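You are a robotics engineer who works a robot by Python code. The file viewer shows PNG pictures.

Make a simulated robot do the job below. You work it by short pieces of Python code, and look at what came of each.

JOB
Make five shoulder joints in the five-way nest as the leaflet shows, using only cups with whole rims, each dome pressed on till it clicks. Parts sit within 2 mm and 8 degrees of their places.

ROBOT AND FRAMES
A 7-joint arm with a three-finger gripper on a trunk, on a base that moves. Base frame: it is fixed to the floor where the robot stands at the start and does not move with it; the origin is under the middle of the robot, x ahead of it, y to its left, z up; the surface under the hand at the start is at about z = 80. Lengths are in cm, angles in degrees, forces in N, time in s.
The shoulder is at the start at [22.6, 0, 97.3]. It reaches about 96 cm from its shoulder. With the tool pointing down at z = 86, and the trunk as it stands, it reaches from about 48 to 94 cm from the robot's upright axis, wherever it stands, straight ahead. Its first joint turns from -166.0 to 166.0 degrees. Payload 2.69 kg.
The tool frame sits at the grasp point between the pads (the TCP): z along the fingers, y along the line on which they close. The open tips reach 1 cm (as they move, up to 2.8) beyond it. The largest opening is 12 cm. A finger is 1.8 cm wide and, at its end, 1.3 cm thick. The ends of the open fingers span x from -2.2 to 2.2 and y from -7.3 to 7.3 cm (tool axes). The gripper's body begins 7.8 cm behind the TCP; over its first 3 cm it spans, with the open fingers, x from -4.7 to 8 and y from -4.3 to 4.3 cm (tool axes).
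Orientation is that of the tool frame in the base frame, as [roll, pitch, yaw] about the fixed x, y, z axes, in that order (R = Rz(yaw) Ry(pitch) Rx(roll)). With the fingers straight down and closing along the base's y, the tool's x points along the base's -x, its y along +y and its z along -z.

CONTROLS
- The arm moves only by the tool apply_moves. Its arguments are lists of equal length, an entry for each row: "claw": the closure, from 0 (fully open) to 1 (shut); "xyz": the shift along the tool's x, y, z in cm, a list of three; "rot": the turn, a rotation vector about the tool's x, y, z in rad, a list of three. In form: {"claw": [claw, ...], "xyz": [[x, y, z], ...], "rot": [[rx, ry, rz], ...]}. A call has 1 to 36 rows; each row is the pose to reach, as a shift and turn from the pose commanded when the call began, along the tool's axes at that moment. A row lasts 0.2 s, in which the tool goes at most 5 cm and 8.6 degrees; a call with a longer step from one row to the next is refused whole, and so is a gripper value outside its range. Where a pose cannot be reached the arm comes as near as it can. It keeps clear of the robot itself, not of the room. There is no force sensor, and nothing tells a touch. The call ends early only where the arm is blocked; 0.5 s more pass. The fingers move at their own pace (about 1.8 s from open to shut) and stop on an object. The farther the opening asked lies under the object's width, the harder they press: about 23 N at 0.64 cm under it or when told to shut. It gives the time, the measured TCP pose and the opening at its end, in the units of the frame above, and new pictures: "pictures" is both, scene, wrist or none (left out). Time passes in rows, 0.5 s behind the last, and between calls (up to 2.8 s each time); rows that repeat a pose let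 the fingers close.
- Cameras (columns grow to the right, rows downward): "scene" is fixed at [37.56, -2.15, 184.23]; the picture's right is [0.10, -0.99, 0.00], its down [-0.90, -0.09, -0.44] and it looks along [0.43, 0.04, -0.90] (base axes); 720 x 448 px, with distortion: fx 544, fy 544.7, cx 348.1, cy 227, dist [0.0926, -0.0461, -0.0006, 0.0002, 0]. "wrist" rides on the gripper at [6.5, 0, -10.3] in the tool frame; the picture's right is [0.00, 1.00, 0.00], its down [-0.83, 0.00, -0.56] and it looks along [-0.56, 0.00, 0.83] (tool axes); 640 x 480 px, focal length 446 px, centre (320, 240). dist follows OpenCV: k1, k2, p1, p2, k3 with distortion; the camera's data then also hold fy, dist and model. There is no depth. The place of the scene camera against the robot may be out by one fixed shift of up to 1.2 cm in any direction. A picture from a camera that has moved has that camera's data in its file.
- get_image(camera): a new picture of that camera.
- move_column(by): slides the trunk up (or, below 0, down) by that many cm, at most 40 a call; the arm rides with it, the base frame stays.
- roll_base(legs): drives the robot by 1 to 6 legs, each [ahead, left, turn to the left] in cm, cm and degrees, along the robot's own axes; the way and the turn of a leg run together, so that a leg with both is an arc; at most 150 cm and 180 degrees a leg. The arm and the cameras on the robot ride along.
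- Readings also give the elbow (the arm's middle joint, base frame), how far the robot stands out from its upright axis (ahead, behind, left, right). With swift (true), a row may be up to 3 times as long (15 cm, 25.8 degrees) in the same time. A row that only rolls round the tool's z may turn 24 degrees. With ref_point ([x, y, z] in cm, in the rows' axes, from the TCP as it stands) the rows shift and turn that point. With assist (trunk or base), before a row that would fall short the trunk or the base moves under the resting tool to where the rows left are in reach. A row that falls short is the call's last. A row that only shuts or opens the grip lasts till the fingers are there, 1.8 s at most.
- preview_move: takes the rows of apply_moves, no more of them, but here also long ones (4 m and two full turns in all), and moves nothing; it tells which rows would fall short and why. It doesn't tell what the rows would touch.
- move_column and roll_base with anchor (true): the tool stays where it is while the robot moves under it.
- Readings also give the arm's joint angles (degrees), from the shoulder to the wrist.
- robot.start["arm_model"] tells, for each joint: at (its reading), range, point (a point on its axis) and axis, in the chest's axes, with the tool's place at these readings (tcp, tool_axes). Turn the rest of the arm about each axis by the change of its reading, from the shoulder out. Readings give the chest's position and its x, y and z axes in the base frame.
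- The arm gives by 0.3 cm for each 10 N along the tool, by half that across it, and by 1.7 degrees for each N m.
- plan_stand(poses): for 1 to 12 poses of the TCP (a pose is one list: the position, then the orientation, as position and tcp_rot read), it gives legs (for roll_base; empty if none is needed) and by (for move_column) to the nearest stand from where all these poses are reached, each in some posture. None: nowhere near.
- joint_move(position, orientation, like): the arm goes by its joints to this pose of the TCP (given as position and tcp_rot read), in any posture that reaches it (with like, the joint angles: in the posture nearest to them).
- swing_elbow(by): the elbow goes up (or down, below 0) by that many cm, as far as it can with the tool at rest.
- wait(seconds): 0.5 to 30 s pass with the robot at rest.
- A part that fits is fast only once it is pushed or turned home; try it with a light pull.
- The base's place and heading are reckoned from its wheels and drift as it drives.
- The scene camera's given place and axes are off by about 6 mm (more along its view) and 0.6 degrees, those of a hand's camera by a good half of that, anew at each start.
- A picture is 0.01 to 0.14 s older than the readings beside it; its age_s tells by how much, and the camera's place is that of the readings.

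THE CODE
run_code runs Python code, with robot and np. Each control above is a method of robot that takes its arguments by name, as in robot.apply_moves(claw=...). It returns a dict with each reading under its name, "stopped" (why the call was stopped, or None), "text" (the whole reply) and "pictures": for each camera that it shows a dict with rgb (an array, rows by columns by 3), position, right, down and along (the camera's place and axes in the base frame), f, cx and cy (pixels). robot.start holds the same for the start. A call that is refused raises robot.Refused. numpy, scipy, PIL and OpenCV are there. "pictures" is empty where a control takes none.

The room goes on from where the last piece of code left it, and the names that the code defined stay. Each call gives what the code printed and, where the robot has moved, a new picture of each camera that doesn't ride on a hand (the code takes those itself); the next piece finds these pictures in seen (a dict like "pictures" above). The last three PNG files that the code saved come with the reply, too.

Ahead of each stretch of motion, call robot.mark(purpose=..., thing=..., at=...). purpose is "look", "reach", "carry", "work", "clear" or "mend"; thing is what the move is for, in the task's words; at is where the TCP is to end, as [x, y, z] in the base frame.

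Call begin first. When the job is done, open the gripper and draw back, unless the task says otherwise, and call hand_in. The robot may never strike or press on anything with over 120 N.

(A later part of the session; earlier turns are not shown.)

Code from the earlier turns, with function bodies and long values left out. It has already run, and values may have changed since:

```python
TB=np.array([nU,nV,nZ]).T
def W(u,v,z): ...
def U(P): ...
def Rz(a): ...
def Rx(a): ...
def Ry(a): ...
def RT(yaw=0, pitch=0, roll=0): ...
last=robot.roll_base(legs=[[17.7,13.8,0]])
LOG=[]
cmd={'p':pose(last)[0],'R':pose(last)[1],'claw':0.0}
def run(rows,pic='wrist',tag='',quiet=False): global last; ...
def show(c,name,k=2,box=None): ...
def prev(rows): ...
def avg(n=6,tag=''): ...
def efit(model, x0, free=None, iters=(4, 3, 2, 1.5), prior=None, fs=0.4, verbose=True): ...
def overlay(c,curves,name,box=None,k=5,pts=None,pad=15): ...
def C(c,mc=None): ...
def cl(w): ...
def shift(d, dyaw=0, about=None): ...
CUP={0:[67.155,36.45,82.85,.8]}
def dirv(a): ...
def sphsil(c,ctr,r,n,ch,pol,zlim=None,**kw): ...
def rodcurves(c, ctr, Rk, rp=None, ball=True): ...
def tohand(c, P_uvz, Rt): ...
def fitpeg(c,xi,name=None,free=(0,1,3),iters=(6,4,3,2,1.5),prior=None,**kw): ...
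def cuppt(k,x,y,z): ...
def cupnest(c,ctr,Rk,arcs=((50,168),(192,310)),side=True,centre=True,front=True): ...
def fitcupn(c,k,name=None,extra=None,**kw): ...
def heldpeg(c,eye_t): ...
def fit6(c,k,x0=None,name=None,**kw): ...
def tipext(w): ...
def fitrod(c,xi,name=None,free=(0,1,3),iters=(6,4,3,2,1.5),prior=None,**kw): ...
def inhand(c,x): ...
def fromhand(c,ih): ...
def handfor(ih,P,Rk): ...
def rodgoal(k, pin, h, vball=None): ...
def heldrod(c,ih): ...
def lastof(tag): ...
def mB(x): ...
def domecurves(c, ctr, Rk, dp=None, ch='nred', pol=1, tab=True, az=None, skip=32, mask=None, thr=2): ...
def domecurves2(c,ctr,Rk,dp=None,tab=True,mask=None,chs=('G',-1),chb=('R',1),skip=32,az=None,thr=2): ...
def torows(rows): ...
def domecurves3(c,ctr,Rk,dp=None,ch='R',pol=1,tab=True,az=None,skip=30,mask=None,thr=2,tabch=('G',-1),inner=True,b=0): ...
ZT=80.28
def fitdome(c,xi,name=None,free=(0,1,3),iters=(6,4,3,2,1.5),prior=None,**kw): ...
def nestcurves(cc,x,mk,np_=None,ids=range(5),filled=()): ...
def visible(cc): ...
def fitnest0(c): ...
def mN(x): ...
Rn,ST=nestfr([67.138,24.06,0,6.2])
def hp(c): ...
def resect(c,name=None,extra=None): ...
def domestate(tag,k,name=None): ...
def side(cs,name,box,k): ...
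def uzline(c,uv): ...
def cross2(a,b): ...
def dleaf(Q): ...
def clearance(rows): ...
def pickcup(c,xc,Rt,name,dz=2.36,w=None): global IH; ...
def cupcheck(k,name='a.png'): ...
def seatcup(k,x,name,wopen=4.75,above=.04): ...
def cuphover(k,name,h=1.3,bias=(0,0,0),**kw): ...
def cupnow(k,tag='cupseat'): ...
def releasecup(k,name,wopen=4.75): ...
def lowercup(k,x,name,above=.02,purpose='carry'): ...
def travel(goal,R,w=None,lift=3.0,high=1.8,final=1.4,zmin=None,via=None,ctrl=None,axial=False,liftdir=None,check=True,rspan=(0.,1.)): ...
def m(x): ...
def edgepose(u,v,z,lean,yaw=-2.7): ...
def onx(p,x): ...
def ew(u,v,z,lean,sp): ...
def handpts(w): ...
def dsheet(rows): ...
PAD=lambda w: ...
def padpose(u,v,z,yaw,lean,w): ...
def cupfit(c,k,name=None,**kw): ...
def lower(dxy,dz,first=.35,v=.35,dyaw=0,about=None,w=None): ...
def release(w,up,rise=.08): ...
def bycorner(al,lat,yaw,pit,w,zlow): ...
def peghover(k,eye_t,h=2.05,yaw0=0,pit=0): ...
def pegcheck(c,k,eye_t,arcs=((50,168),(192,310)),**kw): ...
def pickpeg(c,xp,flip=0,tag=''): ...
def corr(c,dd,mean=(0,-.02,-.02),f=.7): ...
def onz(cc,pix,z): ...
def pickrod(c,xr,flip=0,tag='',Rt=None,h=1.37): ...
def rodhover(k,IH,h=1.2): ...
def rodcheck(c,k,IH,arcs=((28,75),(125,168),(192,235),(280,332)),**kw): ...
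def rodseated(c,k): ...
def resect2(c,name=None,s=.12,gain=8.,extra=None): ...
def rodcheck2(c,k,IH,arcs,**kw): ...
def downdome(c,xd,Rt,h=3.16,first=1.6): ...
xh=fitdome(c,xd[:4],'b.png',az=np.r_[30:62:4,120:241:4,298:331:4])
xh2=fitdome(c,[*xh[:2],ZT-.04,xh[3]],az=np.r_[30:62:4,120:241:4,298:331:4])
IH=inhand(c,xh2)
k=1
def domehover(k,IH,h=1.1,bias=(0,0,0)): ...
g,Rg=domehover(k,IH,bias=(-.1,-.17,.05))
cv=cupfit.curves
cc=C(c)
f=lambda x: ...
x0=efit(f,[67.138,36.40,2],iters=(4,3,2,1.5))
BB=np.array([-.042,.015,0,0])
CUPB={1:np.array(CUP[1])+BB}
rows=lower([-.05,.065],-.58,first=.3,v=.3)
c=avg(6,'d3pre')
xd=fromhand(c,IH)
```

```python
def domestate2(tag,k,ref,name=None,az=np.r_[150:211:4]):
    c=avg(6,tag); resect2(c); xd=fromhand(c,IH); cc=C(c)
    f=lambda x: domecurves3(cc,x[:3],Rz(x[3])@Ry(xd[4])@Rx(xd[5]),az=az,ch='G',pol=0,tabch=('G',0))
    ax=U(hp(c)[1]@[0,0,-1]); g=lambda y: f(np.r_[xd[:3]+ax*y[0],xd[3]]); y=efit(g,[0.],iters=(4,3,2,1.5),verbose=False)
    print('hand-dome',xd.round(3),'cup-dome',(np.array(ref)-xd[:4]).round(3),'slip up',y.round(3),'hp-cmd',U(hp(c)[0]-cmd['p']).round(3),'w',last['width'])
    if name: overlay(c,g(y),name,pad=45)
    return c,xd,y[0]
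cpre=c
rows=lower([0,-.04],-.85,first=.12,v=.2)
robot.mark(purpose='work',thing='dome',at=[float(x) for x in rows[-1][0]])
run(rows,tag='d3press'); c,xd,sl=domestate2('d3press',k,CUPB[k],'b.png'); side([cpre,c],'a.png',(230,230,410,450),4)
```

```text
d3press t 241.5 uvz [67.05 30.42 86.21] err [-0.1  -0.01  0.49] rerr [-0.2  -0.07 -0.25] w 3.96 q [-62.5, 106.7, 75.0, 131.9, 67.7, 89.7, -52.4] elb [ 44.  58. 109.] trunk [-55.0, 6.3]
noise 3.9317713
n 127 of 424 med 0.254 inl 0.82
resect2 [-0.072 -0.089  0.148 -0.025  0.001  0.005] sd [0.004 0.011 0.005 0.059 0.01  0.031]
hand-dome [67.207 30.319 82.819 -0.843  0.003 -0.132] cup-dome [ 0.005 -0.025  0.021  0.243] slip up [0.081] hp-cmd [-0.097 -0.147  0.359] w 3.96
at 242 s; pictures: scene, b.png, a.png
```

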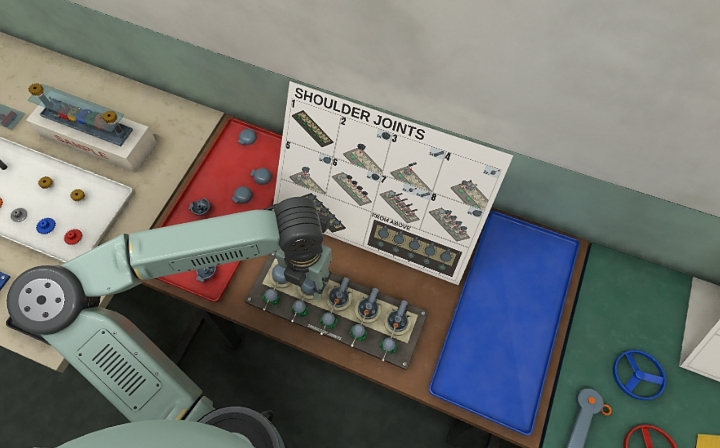

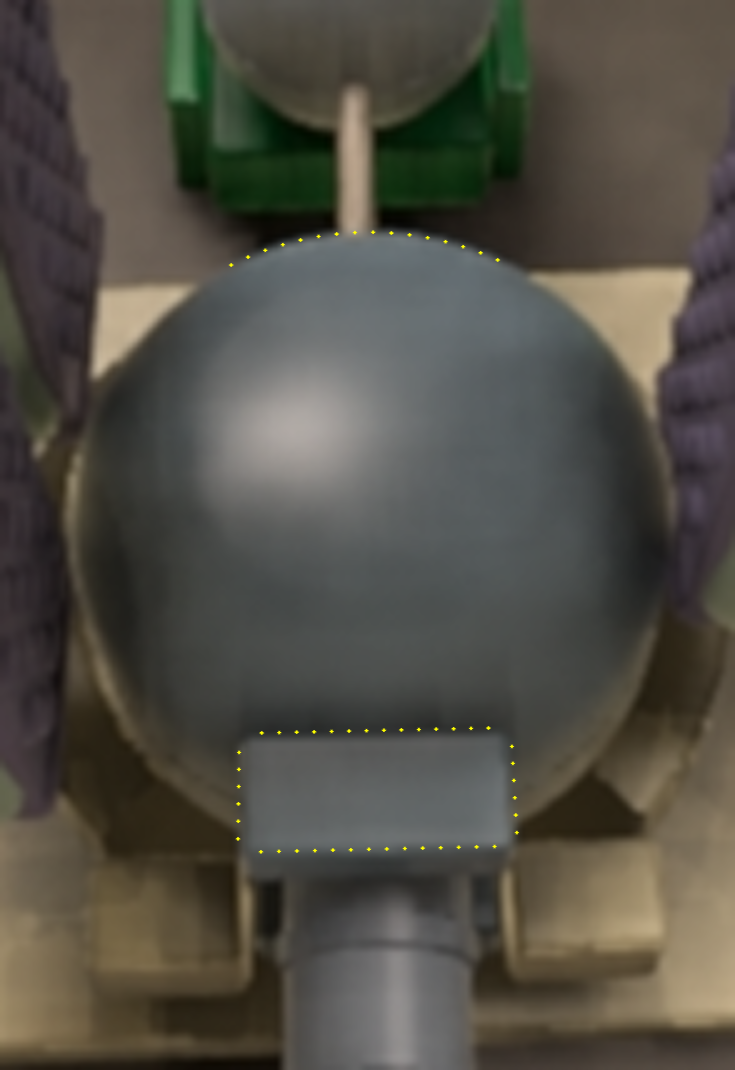

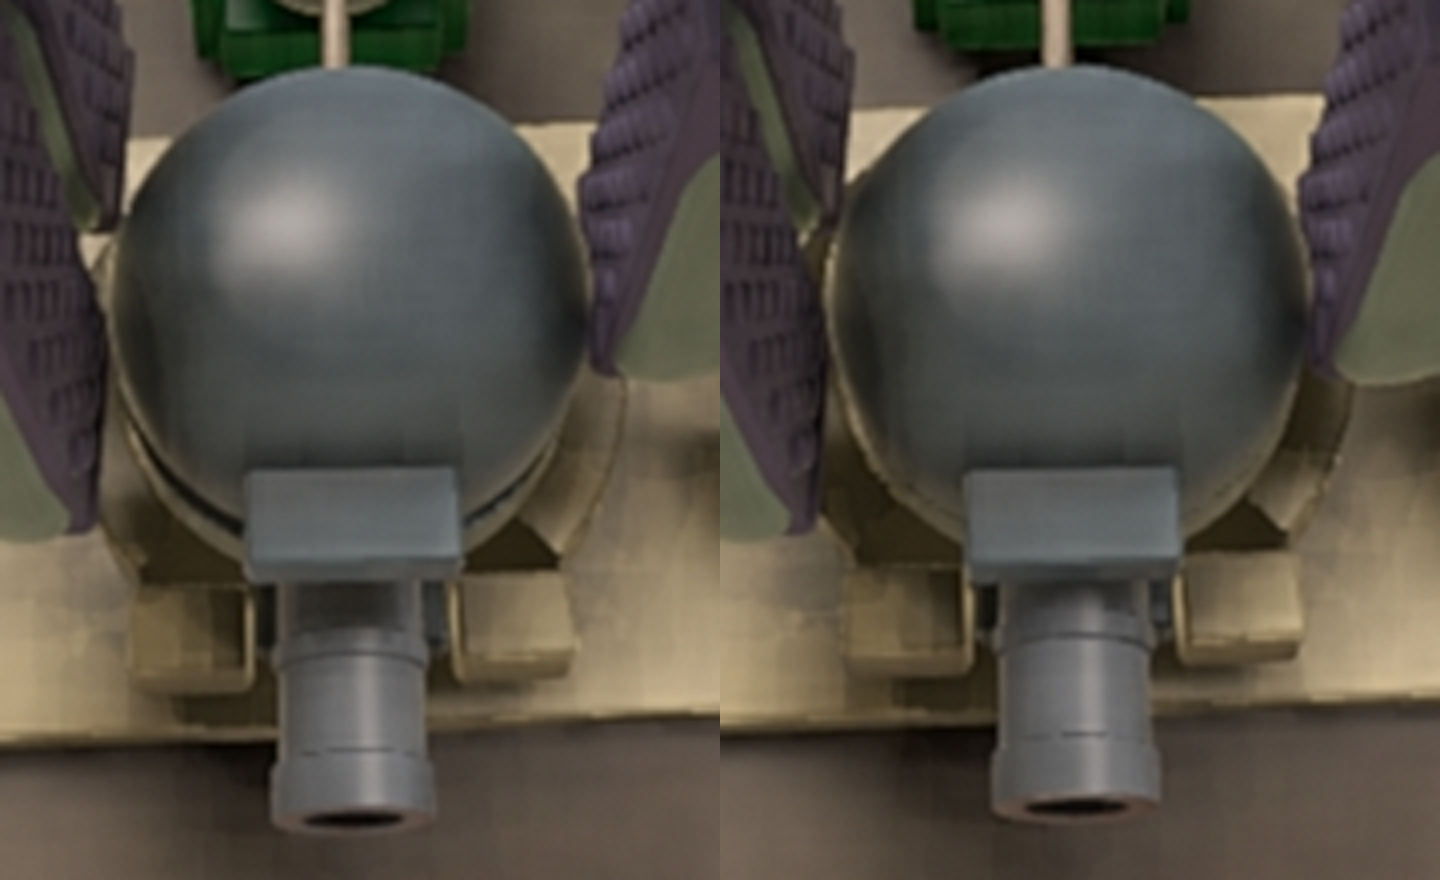

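```python
cprs=c; p0=cmd['p'].copy(); R0=cmd['R'].copy(); cw=cmd['claw']; e0=(hp(c)[0]-p0)[2]-.05
rows=[(p0+[0,0,z],R0,cw) for z in (-.13,-.25,-.25,.05,e0+.05,e0+.33)]
robot.mark(purpose='work',thing='dome',at=[float(x) for x in rows[-1][0]])
run(rows,tag='d3pull'); c,xd,sl=domestate2('d3pull',k,CUPB[k],'b.png'); side([cprs,c],'a.png',(230,230,410,450),4)
```

```text
d3pull t 243.1 uvz [67.09 30.37 86.24] err [-0.07 -0.06 -0.12] rerr [-0.2   0.03 -0.25] w 3.96 q [-62.5, 106.9, 74.6, 131.7, 67.2, 89.9, -52.3] elb [ 44.  58. 109.] trunk [-55.0, 6.3]
noise 2.5230672
n 130 of 424 med 0.283 inl 0.88
resect2 [-0.093 -0.067  0.012 -0.287  0.     0.061] sd [0.004 0.014 0.006 0.08  0.011 0.038]
hand-dome [67.201 30.339 83.074 -0.797  0.123 -0.33 ] cup-dome [ 0.011 -0.045 -0.234  0.197] slip up [0.095] hp-cmd [-0.096 -0.116 -0.025] w 3.96
at 243 s; pictures: scene, b.png, a.png
```

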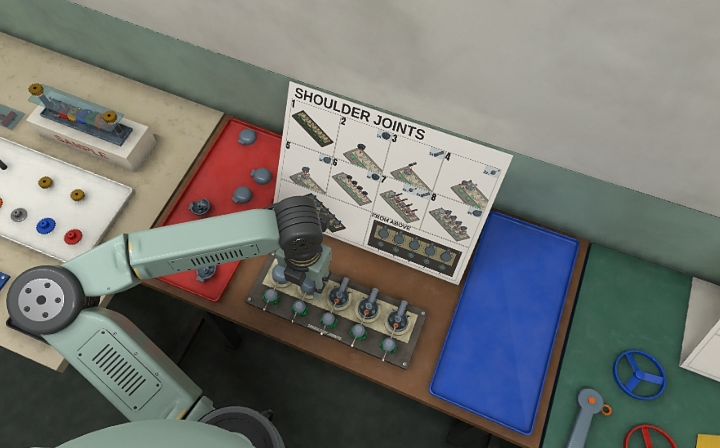

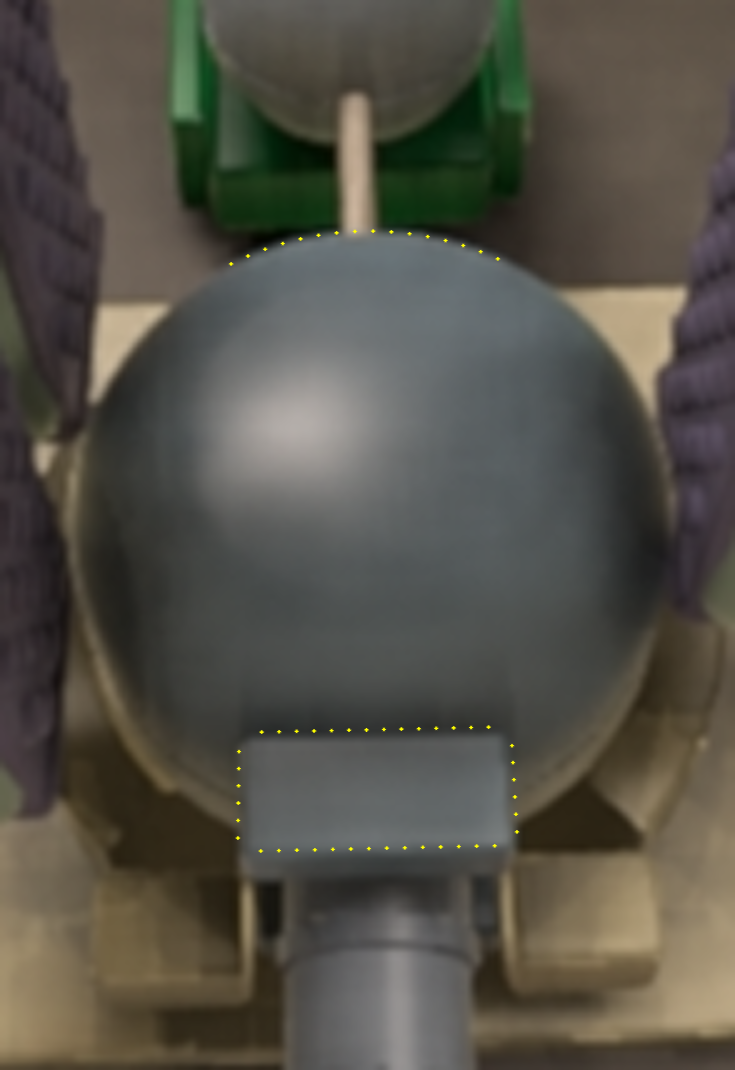

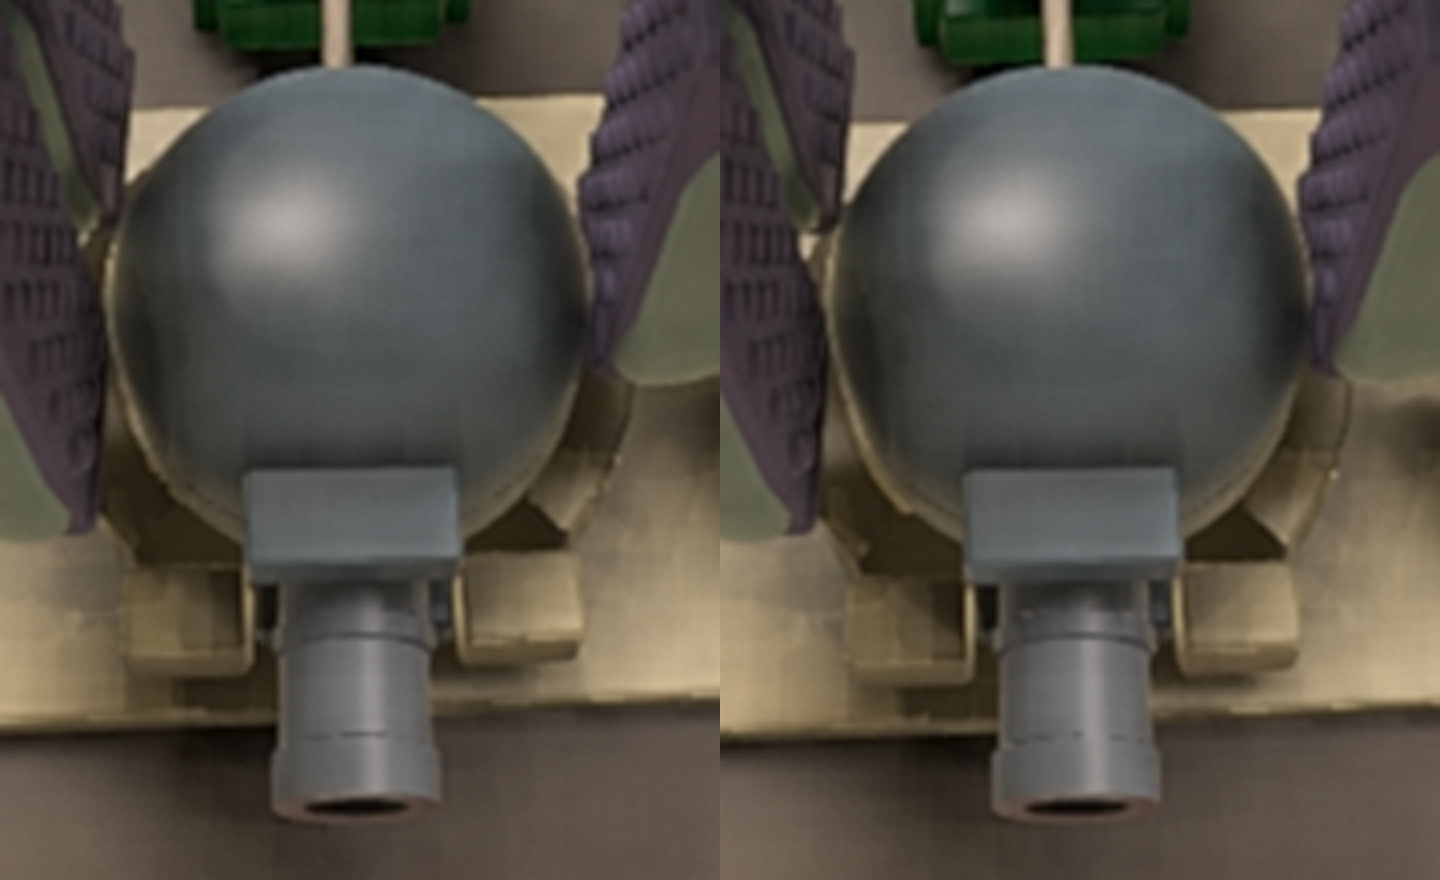

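```python
def setback(xd,k,bias,w=4.75,up=2.8,g=.7,z0=82.83):
    d=(np.array(ST[k][:2])+np.array(bias[:2])-xd[:2])*g; dz=z0-xd[2]; p1,R1=shift([d[0],d[1],dz*.45]); p2=p1+[0,0,dz*.55]; cw=cmd['claw']; ax=-R1[:,2]
    print('recentre',d.round(3),dz)
    return [(p1,R1,cw),(p2,R1,cw),(p2,R1,cw),(p2,R1,cl(w)),(p2,R1,cl(w))]+[(p2+ax*up*s,R1,cl(w)) for s in (.2,.6,1.)]
rows=setback(xd,k,BB,z0=82.80)
robot.mark(purpose='clear',thing='dome',at=[float(x) for x in rows[-1][0]])
run(rows,tag='d3rel'); c=avg(6,'d3rel'); show(c,'a.png',2)
def jointfit(c,k,x0=None,az=np.r_[60:301:4],**kw):
    cc=C(c); f=lambda x: domecurves3(cc,[x[0],x[1],82.84],Rz(x[2]),az=az,ch='G',pol=0,tabch=('G',0),**kw); x=efit(f,x0 if x0 is not None else [ST[k][0],ST[k][1],0],iters=(5,4,3,2,1.5)); jointfit.curves=f(x); print('joint',k,'off',(x-[ST[k][0],ST[k][1],0]).round(3)); return x
resect2(c); jointfit(c,1,az=np.r_[120:241:4]); overlay(c,jointfit.curves,'b.png',pad=40)
x2=cupfit(c,2,arcs=((30,75),(235,330)),front=False)
```

```text
recentre [-0.074 -0.045] -0.27392079078015286
d3rel t 245.2 uvz [67.03 30.36 88.83] err [-0.05 -0.03 -0.06] rerr [-0.2   0.03 -0.25] w 4.75 q [-62.9, 108.4, 71.2, 130.2, 64.0, 91.8, -51.7] elb [ 43.  57. 110.] trunk [-55.0, 6.3]
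noise 2.5879319
n 187 of 424 med 0.378 inl 0.74
resect2 [-0.062 -0.088 -0.021 -0.023  0.002 -0.074] sd [0.005 0.018 0.009 0.086 0.015 0.038]
n 68 of 71 med 0.386 inl 0.72
joint 1 off [-0.013  0.056 -1.935]
n 77 of 92 med 0.147 inl 0.99
cup [67.092 24.019 -0.74 ] vs stored [-0.041 -0.002 -0.366]
at 245 s; pictures: scene, a.png, b.png
```

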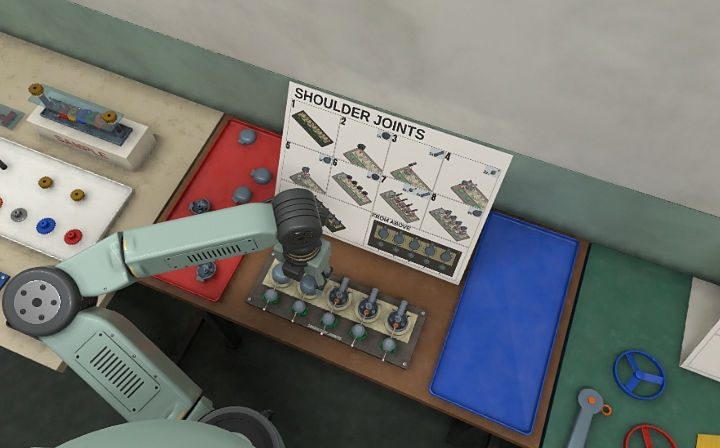

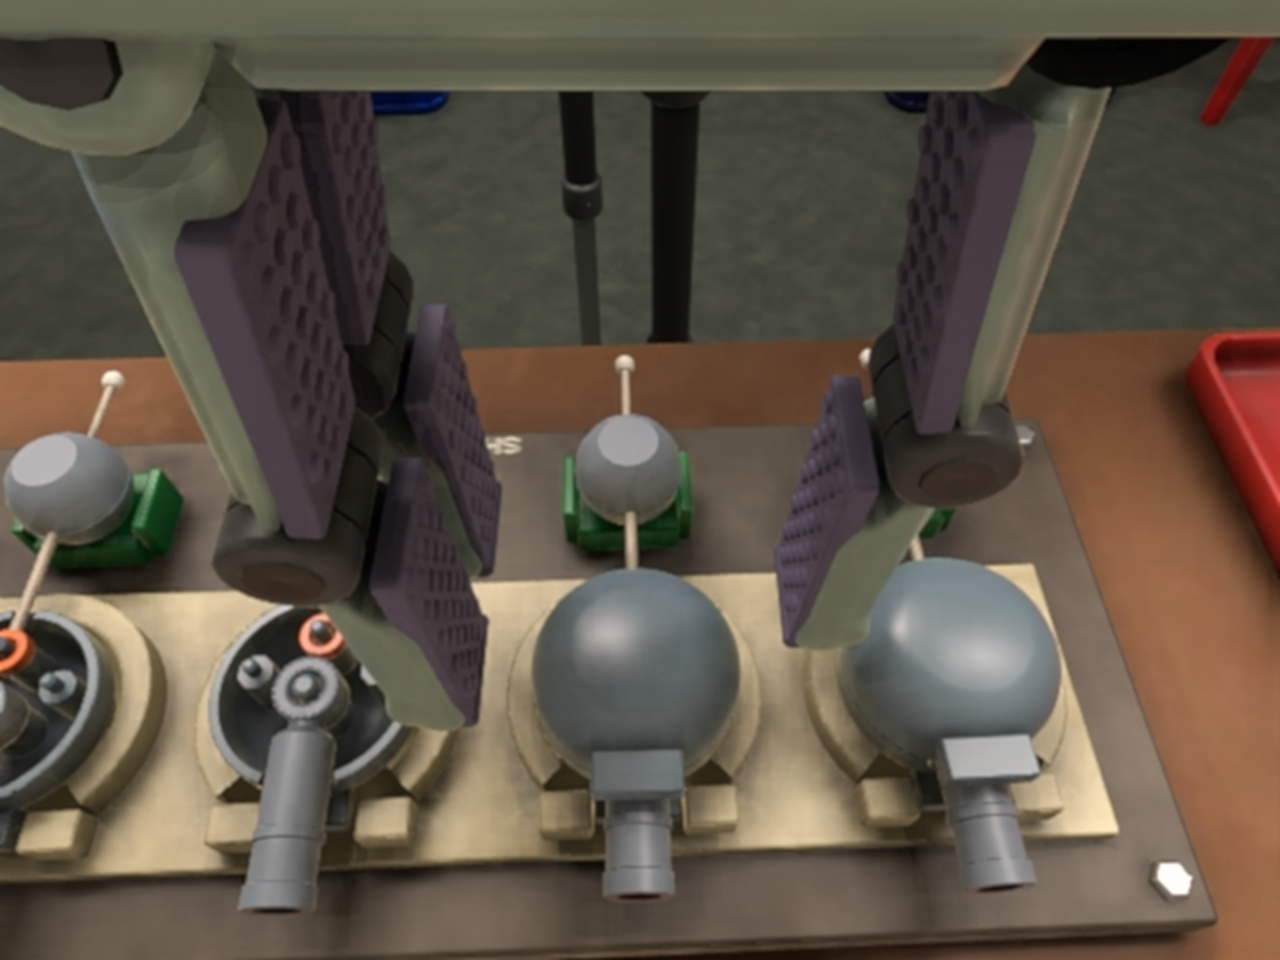

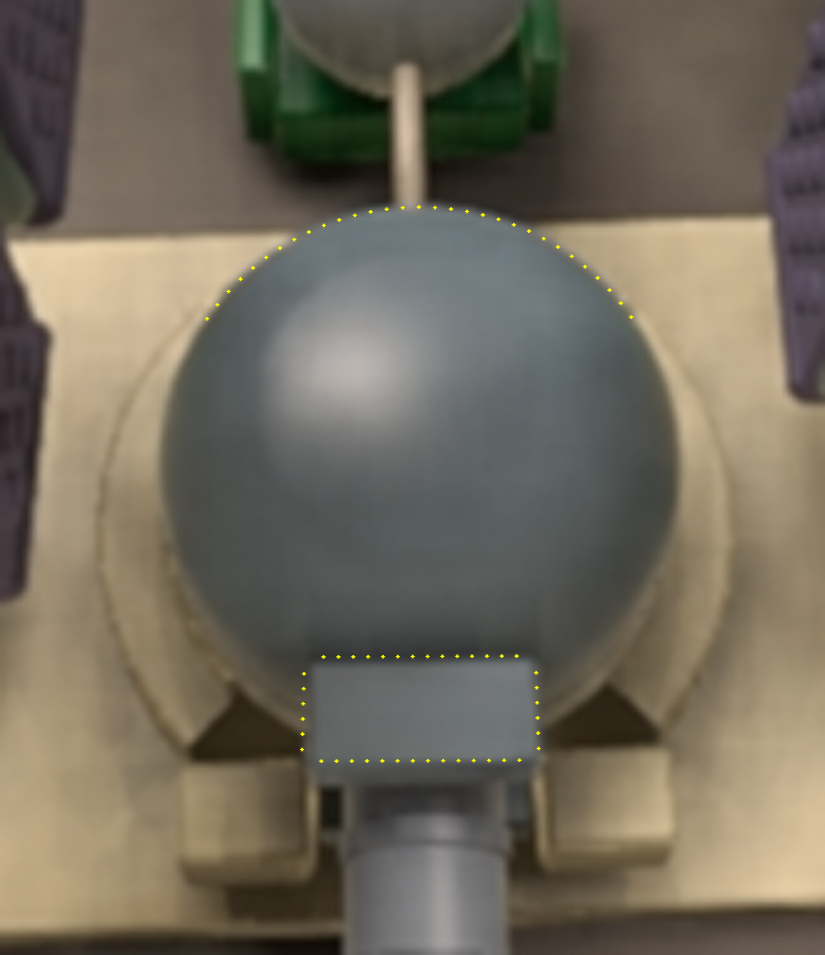

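```python
xd=np.array([95.1,59.01,ZT,169.0])
for yw in (349,353,357):
    Rg=RT(yw,7); gp=W(*xd[:3])-Rg[:,2]*3.35; g=gp-Rg[:,2]*3.0
    rows=travel(g,Rg,w=4.8,lift=.4,check=False,final=1.2,zmin=89,ctrl=(66,60),via=RT(262,3),axial=True); r=rows+[(gp,Rg,cl(4.8))]; print(yw,prev(r),clearance(r))
    Q=U(gp+handpts(4.8)@Rg.T); Q=Q[Q[:,2]<81.3]; print(Q[np.argsort(-Q[:,0])[:4]].round(2),Q[:,2].min())
print([U(r[0]).round(1).tolist() for r in rows])
```

```text
27 every row is in reach {'leaf': (7.7, 12), 'wall': (1.5, 26), 'wrist-leaf': (9.3, 26), 'arm-leaf': (10.9, 26), 'low': (83.3, 26), 'reach': (68.4, 25)}
349 every row is in reach {'leaf': (7.7, 12), 'wall': (1.1, 27), 'wrist-leaf': (8.9, 27), 'arm-leaf': (9.9, 27), 'low': (80.3, 27), 'reach': (68.4, 25)}
[[97.87 62.22 81.19]
 [97.87 62.22 81.19]
 [97.84 61.98 81.07]
 [97.8  61.74 80.96]] 80.30529477363014
27 every row is in reach {'leaf': (7.7, 12), 'wall': (1.6, 26), 'wrist-leaf': (9.1, 26), 'arm-leaf': (10.7, 26), 'low': (83.3, 26), 'reach': (68.3, 25)}
353 every row is in reach {'leaf': (7.7, 12), 'wall': (1.2, 27), 'wrist-leaf': (8.7, 27), 'arm-leaf': (9.7, 27), 'low': (80.3, 27), 'reach': (68.3, 25)}
[[97.64 62.41 81.19]
 [97.64 62.41 81.19]
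 [97.62 62.16 81.07]
 [97.61 61.92 80.96]] 80.30529477363014
28 every row is in reach {'leaf': (7.7, 12), 'wall': (1.7, 27), 'wrist-leaf': (8.9, 27), 'arm-leaf': (10.5, 27), 'low': (83.3, 27), 'reach': (68.1, 26)}
357 every row is in reach {'leaf': (7.7, 12), 'wall': (1.3, 28), 'wrist-leaf': (8.5, 28), 'arm-leaf': (9.5, 28), 'low': (80.3, 28), 'reach': (68.1, 26)}
[[97.4  61.84 80.84]
 [97.4  61.84 80.84]
 [97.4  62.09 80.96]
 [97.4  62.33 81.07]] 80.30529477363014
[[67.1, 30.9, 89.2], [67.1, 33.1, 89.8], [67.2, 35.9, 90.2], [67.5, 38.2, 90.3], [67.8, 40.3, 90.3], [68.2, 42.3, 90.3], [68.7, 44.1, 90.3], [69.4, 45.9, 90.3], [70.1, 47.5, 90.3], [71.0, 49.1, 90.3], [71.9, 50.5, 90.3], [72.9, 51.8, 90.3], [74.0, 52.9, 90.3], [75.2, 53.9, 90.3], [76.4, 54.8, 90.3], [77.6, 55.6, 90.3], [79.0, 56.3, 90.3], [80.4, 57.0, 90.3], [81.9, 57.5, 90.3], [83.6, 58.0, 90.3], [85.2, 58.4, 90.3], [87.0, 58.7, 90.3], [88.9, 58.8, 90.3], [90.7, 59.0, 90.1], [92.5, 59.1, 89.2], [93.8, 59.1, 87.8], [94.3, 59.1, 86.9], [94.3, 59.1, 86.6]]
at 245 s; pictures: scene
```

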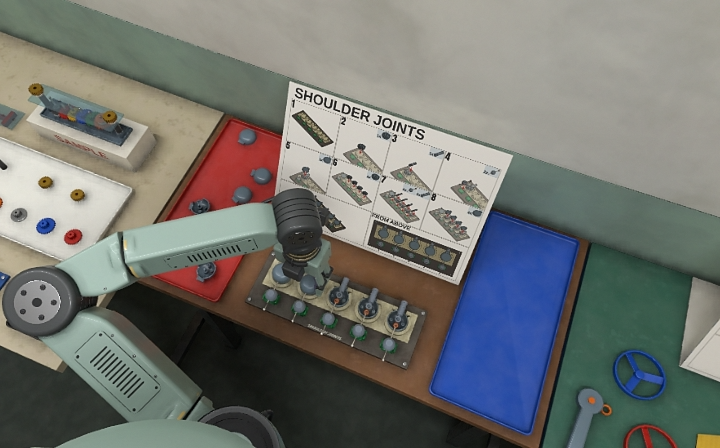

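```python
Rg=RT(353,7); gp=W(*xd[:3])-Rg[:,2]*3.35; g=gp-Rg[:,2]*3.0
rows=travel(g,Rg,w=4.8,lift=.4,final=1.2,zmin=89,ctrl=(66,60),via=RT(262,3),axial=True)
robot.mark(purpose='reach',thing='dome',at=[float(x) for x in gp])
run(rows,tag='d5hov'); c=avg(4,'d5hov'); show(c,'a.png',2)
xd=fitdome(c,xd[:4],'b.png',iters=(12,9,6,4,3,2,1.5)); p,Rh=hp(c); print(xd.round(3),U(p).round(3),Rh.T@(W(*xd[:3])-p))
```

```text
27 every row is in reach {'leaf': (7.7, 12), 'wall': (1.6, 26), 'wrist-leaf': (9.1, 26), 'arm-leaf': (10.7, 26), 'low': (83.3, 26), 'reach': (68.3, 25)}
d5hov t 250.9 uvz [94.39 59.17 86.49] err [ 0.06  0.07 -0.09] rerr [-0.07  0.21 -0.21] w 4.75 q [-39.0, 105.5, 98.4, 49.3, 71.1, 87.1, -165.7] elb [ 57.  52. 107.] trunk [-55.0, 6.3]
noise 4.11319
n 114 of 116 med 0.375 inl 0.82
[ 95.041  58.942  80.28  168.824   0.      0.   ] [94.341 59.129 86.529] [ 0.03124271 -0.09388478  6.29038612]
at 251 s; pictures: scene, a.png, b.png
```

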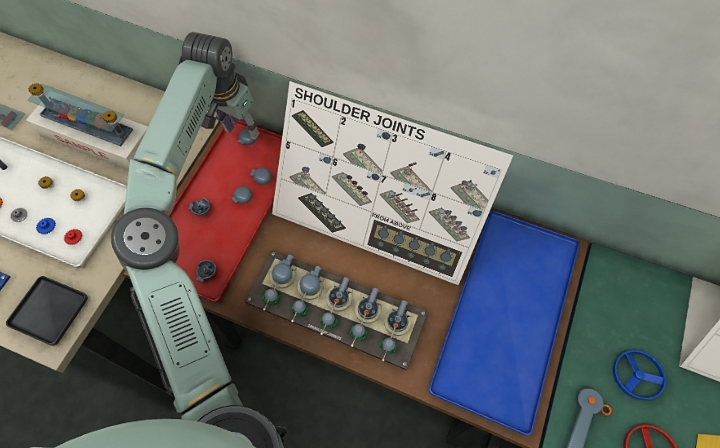

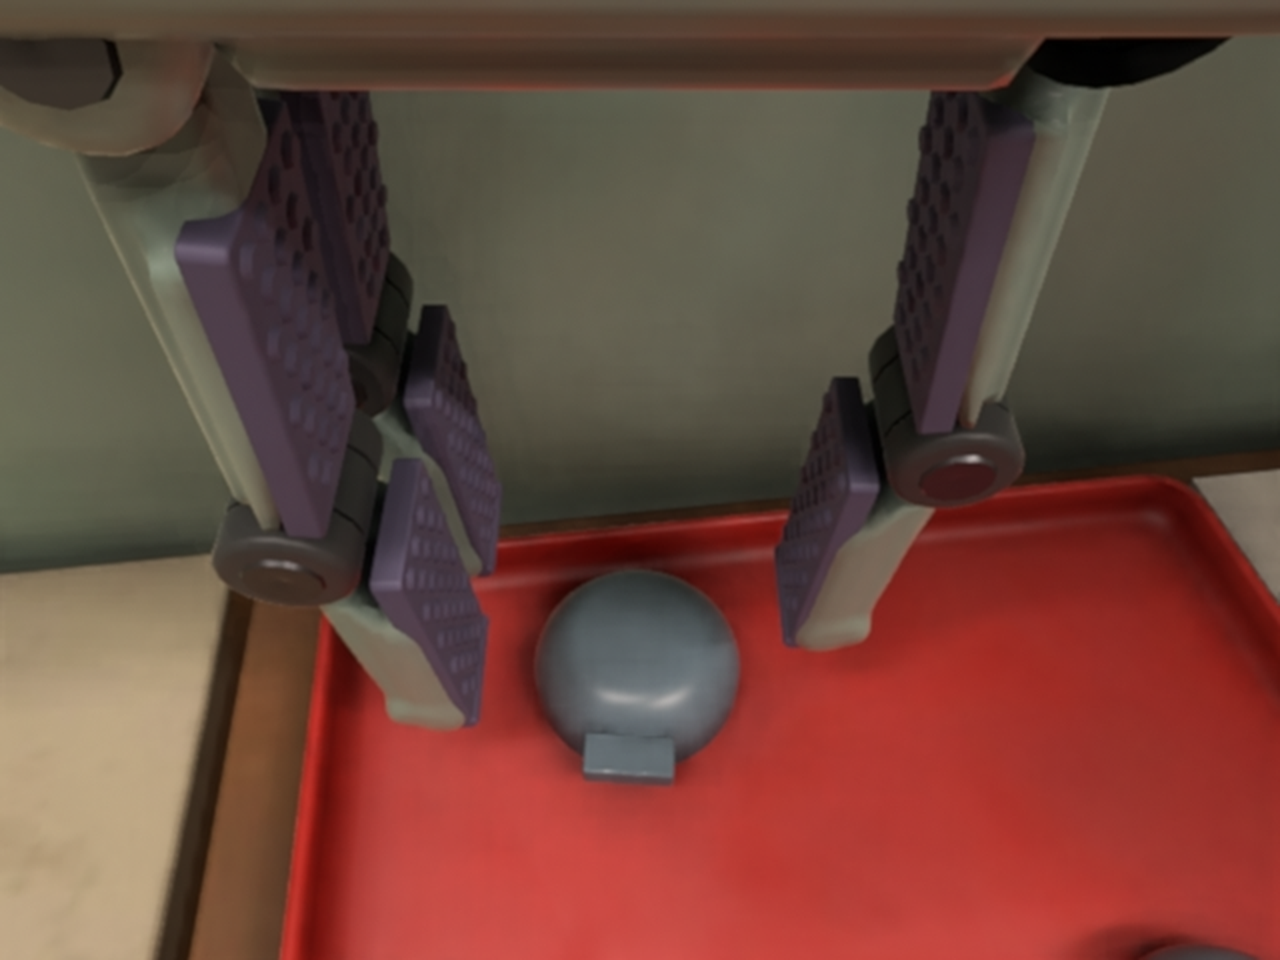

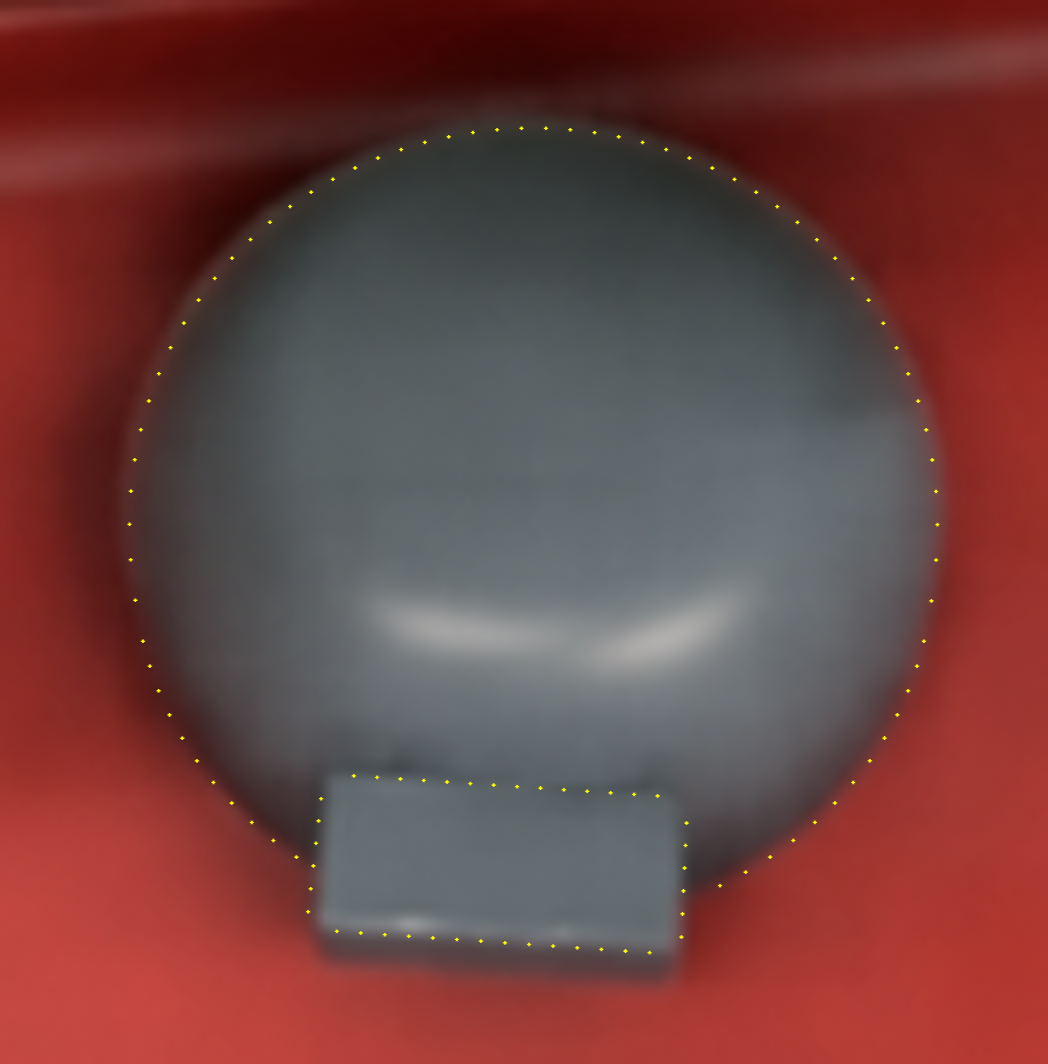

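```python
cc=C(c); print('rim',[onz(cc,q,81.15).round(2) for q in ((520,541),(700,519),(1100,482))],'fillet',[onz(cc,q,80.35).round(2) for q in ((520,580),(740,555))],'wall foot',[onz(cc,q,80).round(2) for q in ((100,565),(560,520),(1200,459))])
Rt=RT(353,7)
rows=downdome(c,xd,Rt,h=3.36)
run(rows,tag='d5down'); c=avg(6,'d5down'); show(c,'a.png',2)
xd2=fitdome(c,xd[:4],'b.png'); print(xd2.round(3),U(hp(c)[0]).round(3),inhand(c,xd2)[0].round(3))
```

```text
rim [array([98.01, 61.07, 81.15]), array([98.12, 57.18, 81.15]), array([98.04, 48.07, 81.15])] fillet [array([97.57, 61.17, 80.35]), array([97.62, 56.32, 80.35])] wall foot [array([99.38, 70.5 , 80.  ]), array([99.37, 60.2 , 80.  ]), array([99.31, 44.37, 80.  ])]
d5down t 252.4 uvz [94.68 58.94 83.63] err [ 0.04 -0.07 -0.04] rerr [-0.11  0.27 -0.33] w 4.75 q [-39.5, 103.5, 99.4, 51.2, 72.0, 84.5, -166.6] elb [ 56.  52. 105.] trunk [-55.0, 6.3]
noise 2.3027449
n 116 of 116 med 0.362 inl 0.77
[ 95.141  58.954  80.28  169.01    0.      0.   ] [94.625 58.97  83.647] [-0.101  0.056  3.404]
at 252 s; pictures: scene, a.png, b.png
```

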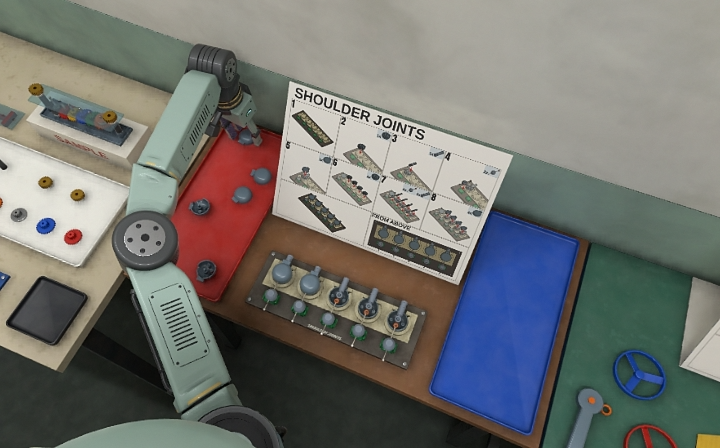

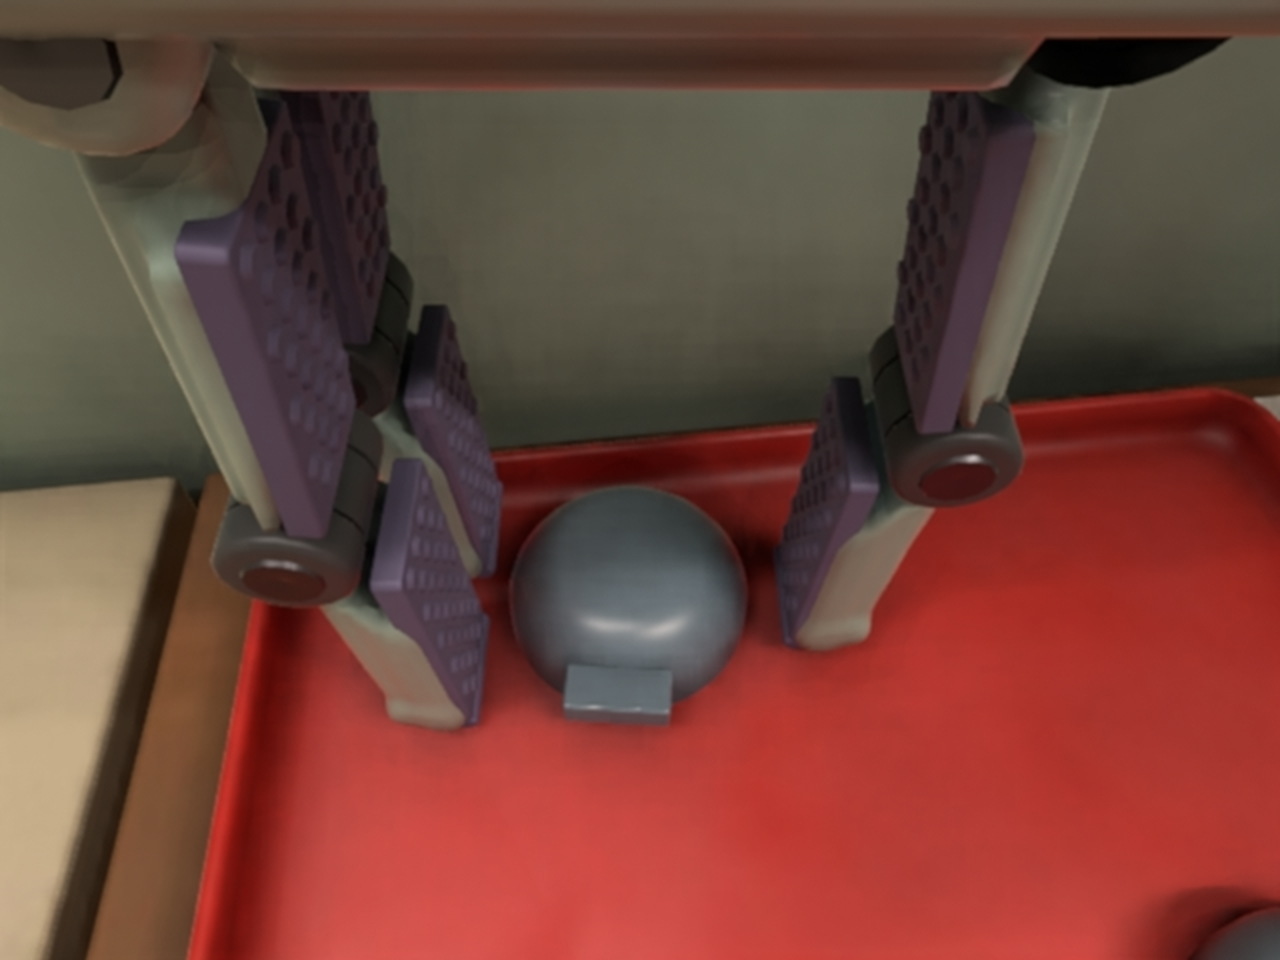

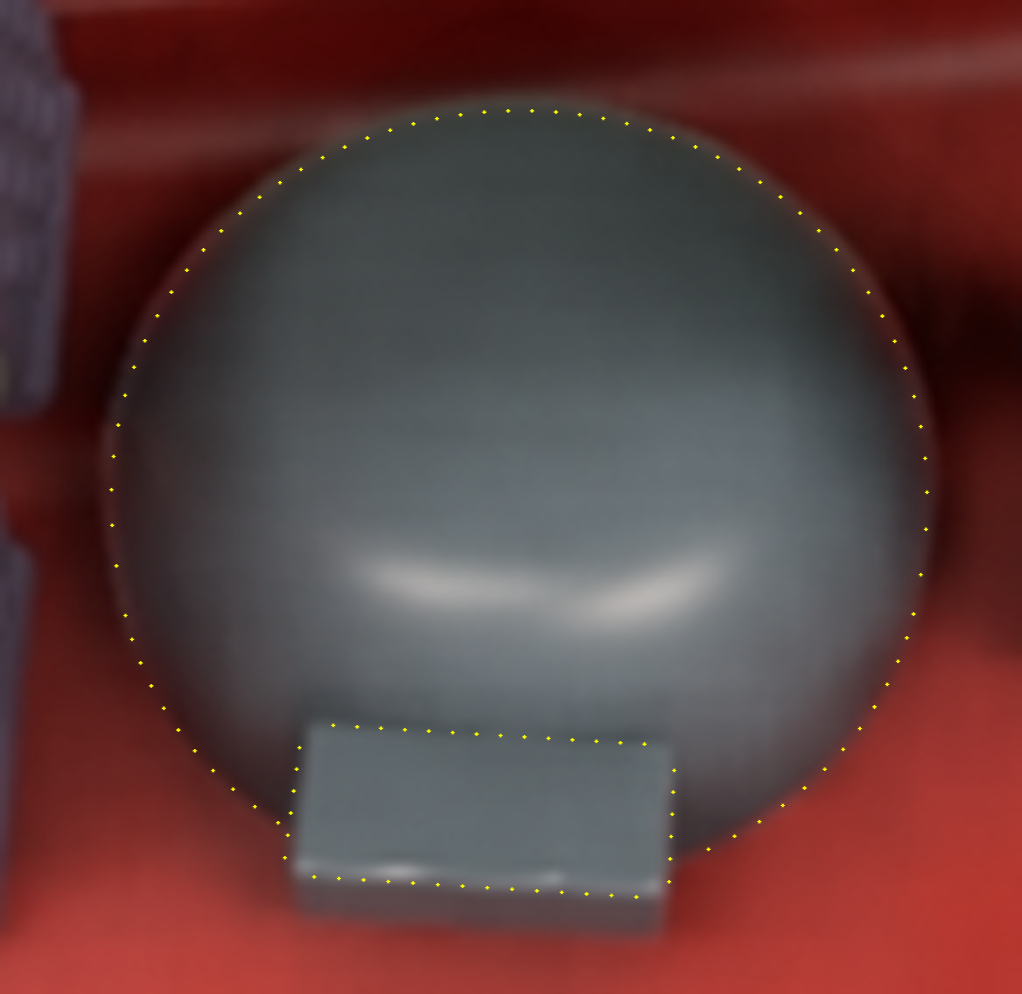

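```python
pg,Rg=shift([.11,.07,-.03])
run([(pg,Rg,cl(4.35)),(pg,Rg,cl(3.0)),(pg,Rg,cl(3.0))],tag='d5grip'); c=avg(6,'d5grip'); show(c,'a.png',2)
AZ=np.r_[30:62:4,120:241:4,298:331:4]
xh=fitdome(c,xd2[:4],'b.png',az=AZ); IH=inhand(c,xh); print(xh.round(3),U(hp(c)[0]).round(3),IH[0].round(3))
k=2
g,Rg=domehover(k,IH,bias=(-.09,-.15,.03))
rows=travel(g,Rg,lift=3.0,final=1.2,zmin=89.8,ctrl=(66,60),via=RT(268,7),liftdir=-cmd['R'][:,2],rspan=(0,.93)); print([U(r[0]).round(1).tolist() for r in rows])
```

```text
d5grip t 253.5 uvz [94.59 59.07 83.65] err [-0.15 -0.01  0.01] rerr [-0.03  0.16  0.08] w 3.84 q [-39.2, 103.5, 99.5, 50.8, 72.0, 84.6, -166.9] elb [ 56.  52. 105.] trunk [-55.0, 6.3]
noise 2.0801797
n 82 of 88 med 0.264 inl 0.83
[ 95.08   58.979  80.28  168.763   0.      0.   ] [94.692 59.034 83.627] [ 0.019 -0.006  3.37 ]
28 every row is in reach {'leaf': (7.1, 12), 'wall': (1.2, 0), 'wrist-leaf': (8.8, 0), 'arm-leaf': (9.8, 0), 'low': (80.8, 0), 'reach': (68.0, 1)}
[[94.7, 59.1, 84.1], [94.4, 59.1, 85.4], [93.0, 59.1, 87.4], [90.5, 59.0, 89.1], [88.2, 58.7, 89.8], [86.2, 58.4, 89.8], [84.4, 57.9, 89.8], [82.6, 57.3, 89.8], [80.9, 56.7, 89.8], [79.4, 55.8, 89.8], [77.9, 54.9, 89.8], [76.5, 53.9, 89.8], [75.3, 52.7, 89.8], [74.1, 51.3, 89.8], [73.0, 49.9, 89.8], [72.0, 48.3, 89.8], [71.1, 46.7, 89.8], [70.3, 44.9, 89.8], [69.6, 42.9, 89.8], [69.0, 40.9, 89.8], [68.6, 38.7, 89.8], [68.2, 36.4, 89.8], [67.8, 33.5, 89.8], [67.6, 29.8, 89.7], [67.6, 26.5, 89.3], [67.6, 24.8, 88.4], [67.6, 24.2, 87.6], [67.6, 24.2, 87.3]]
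at 254 s; pictures: scene, a.png, b.png
```

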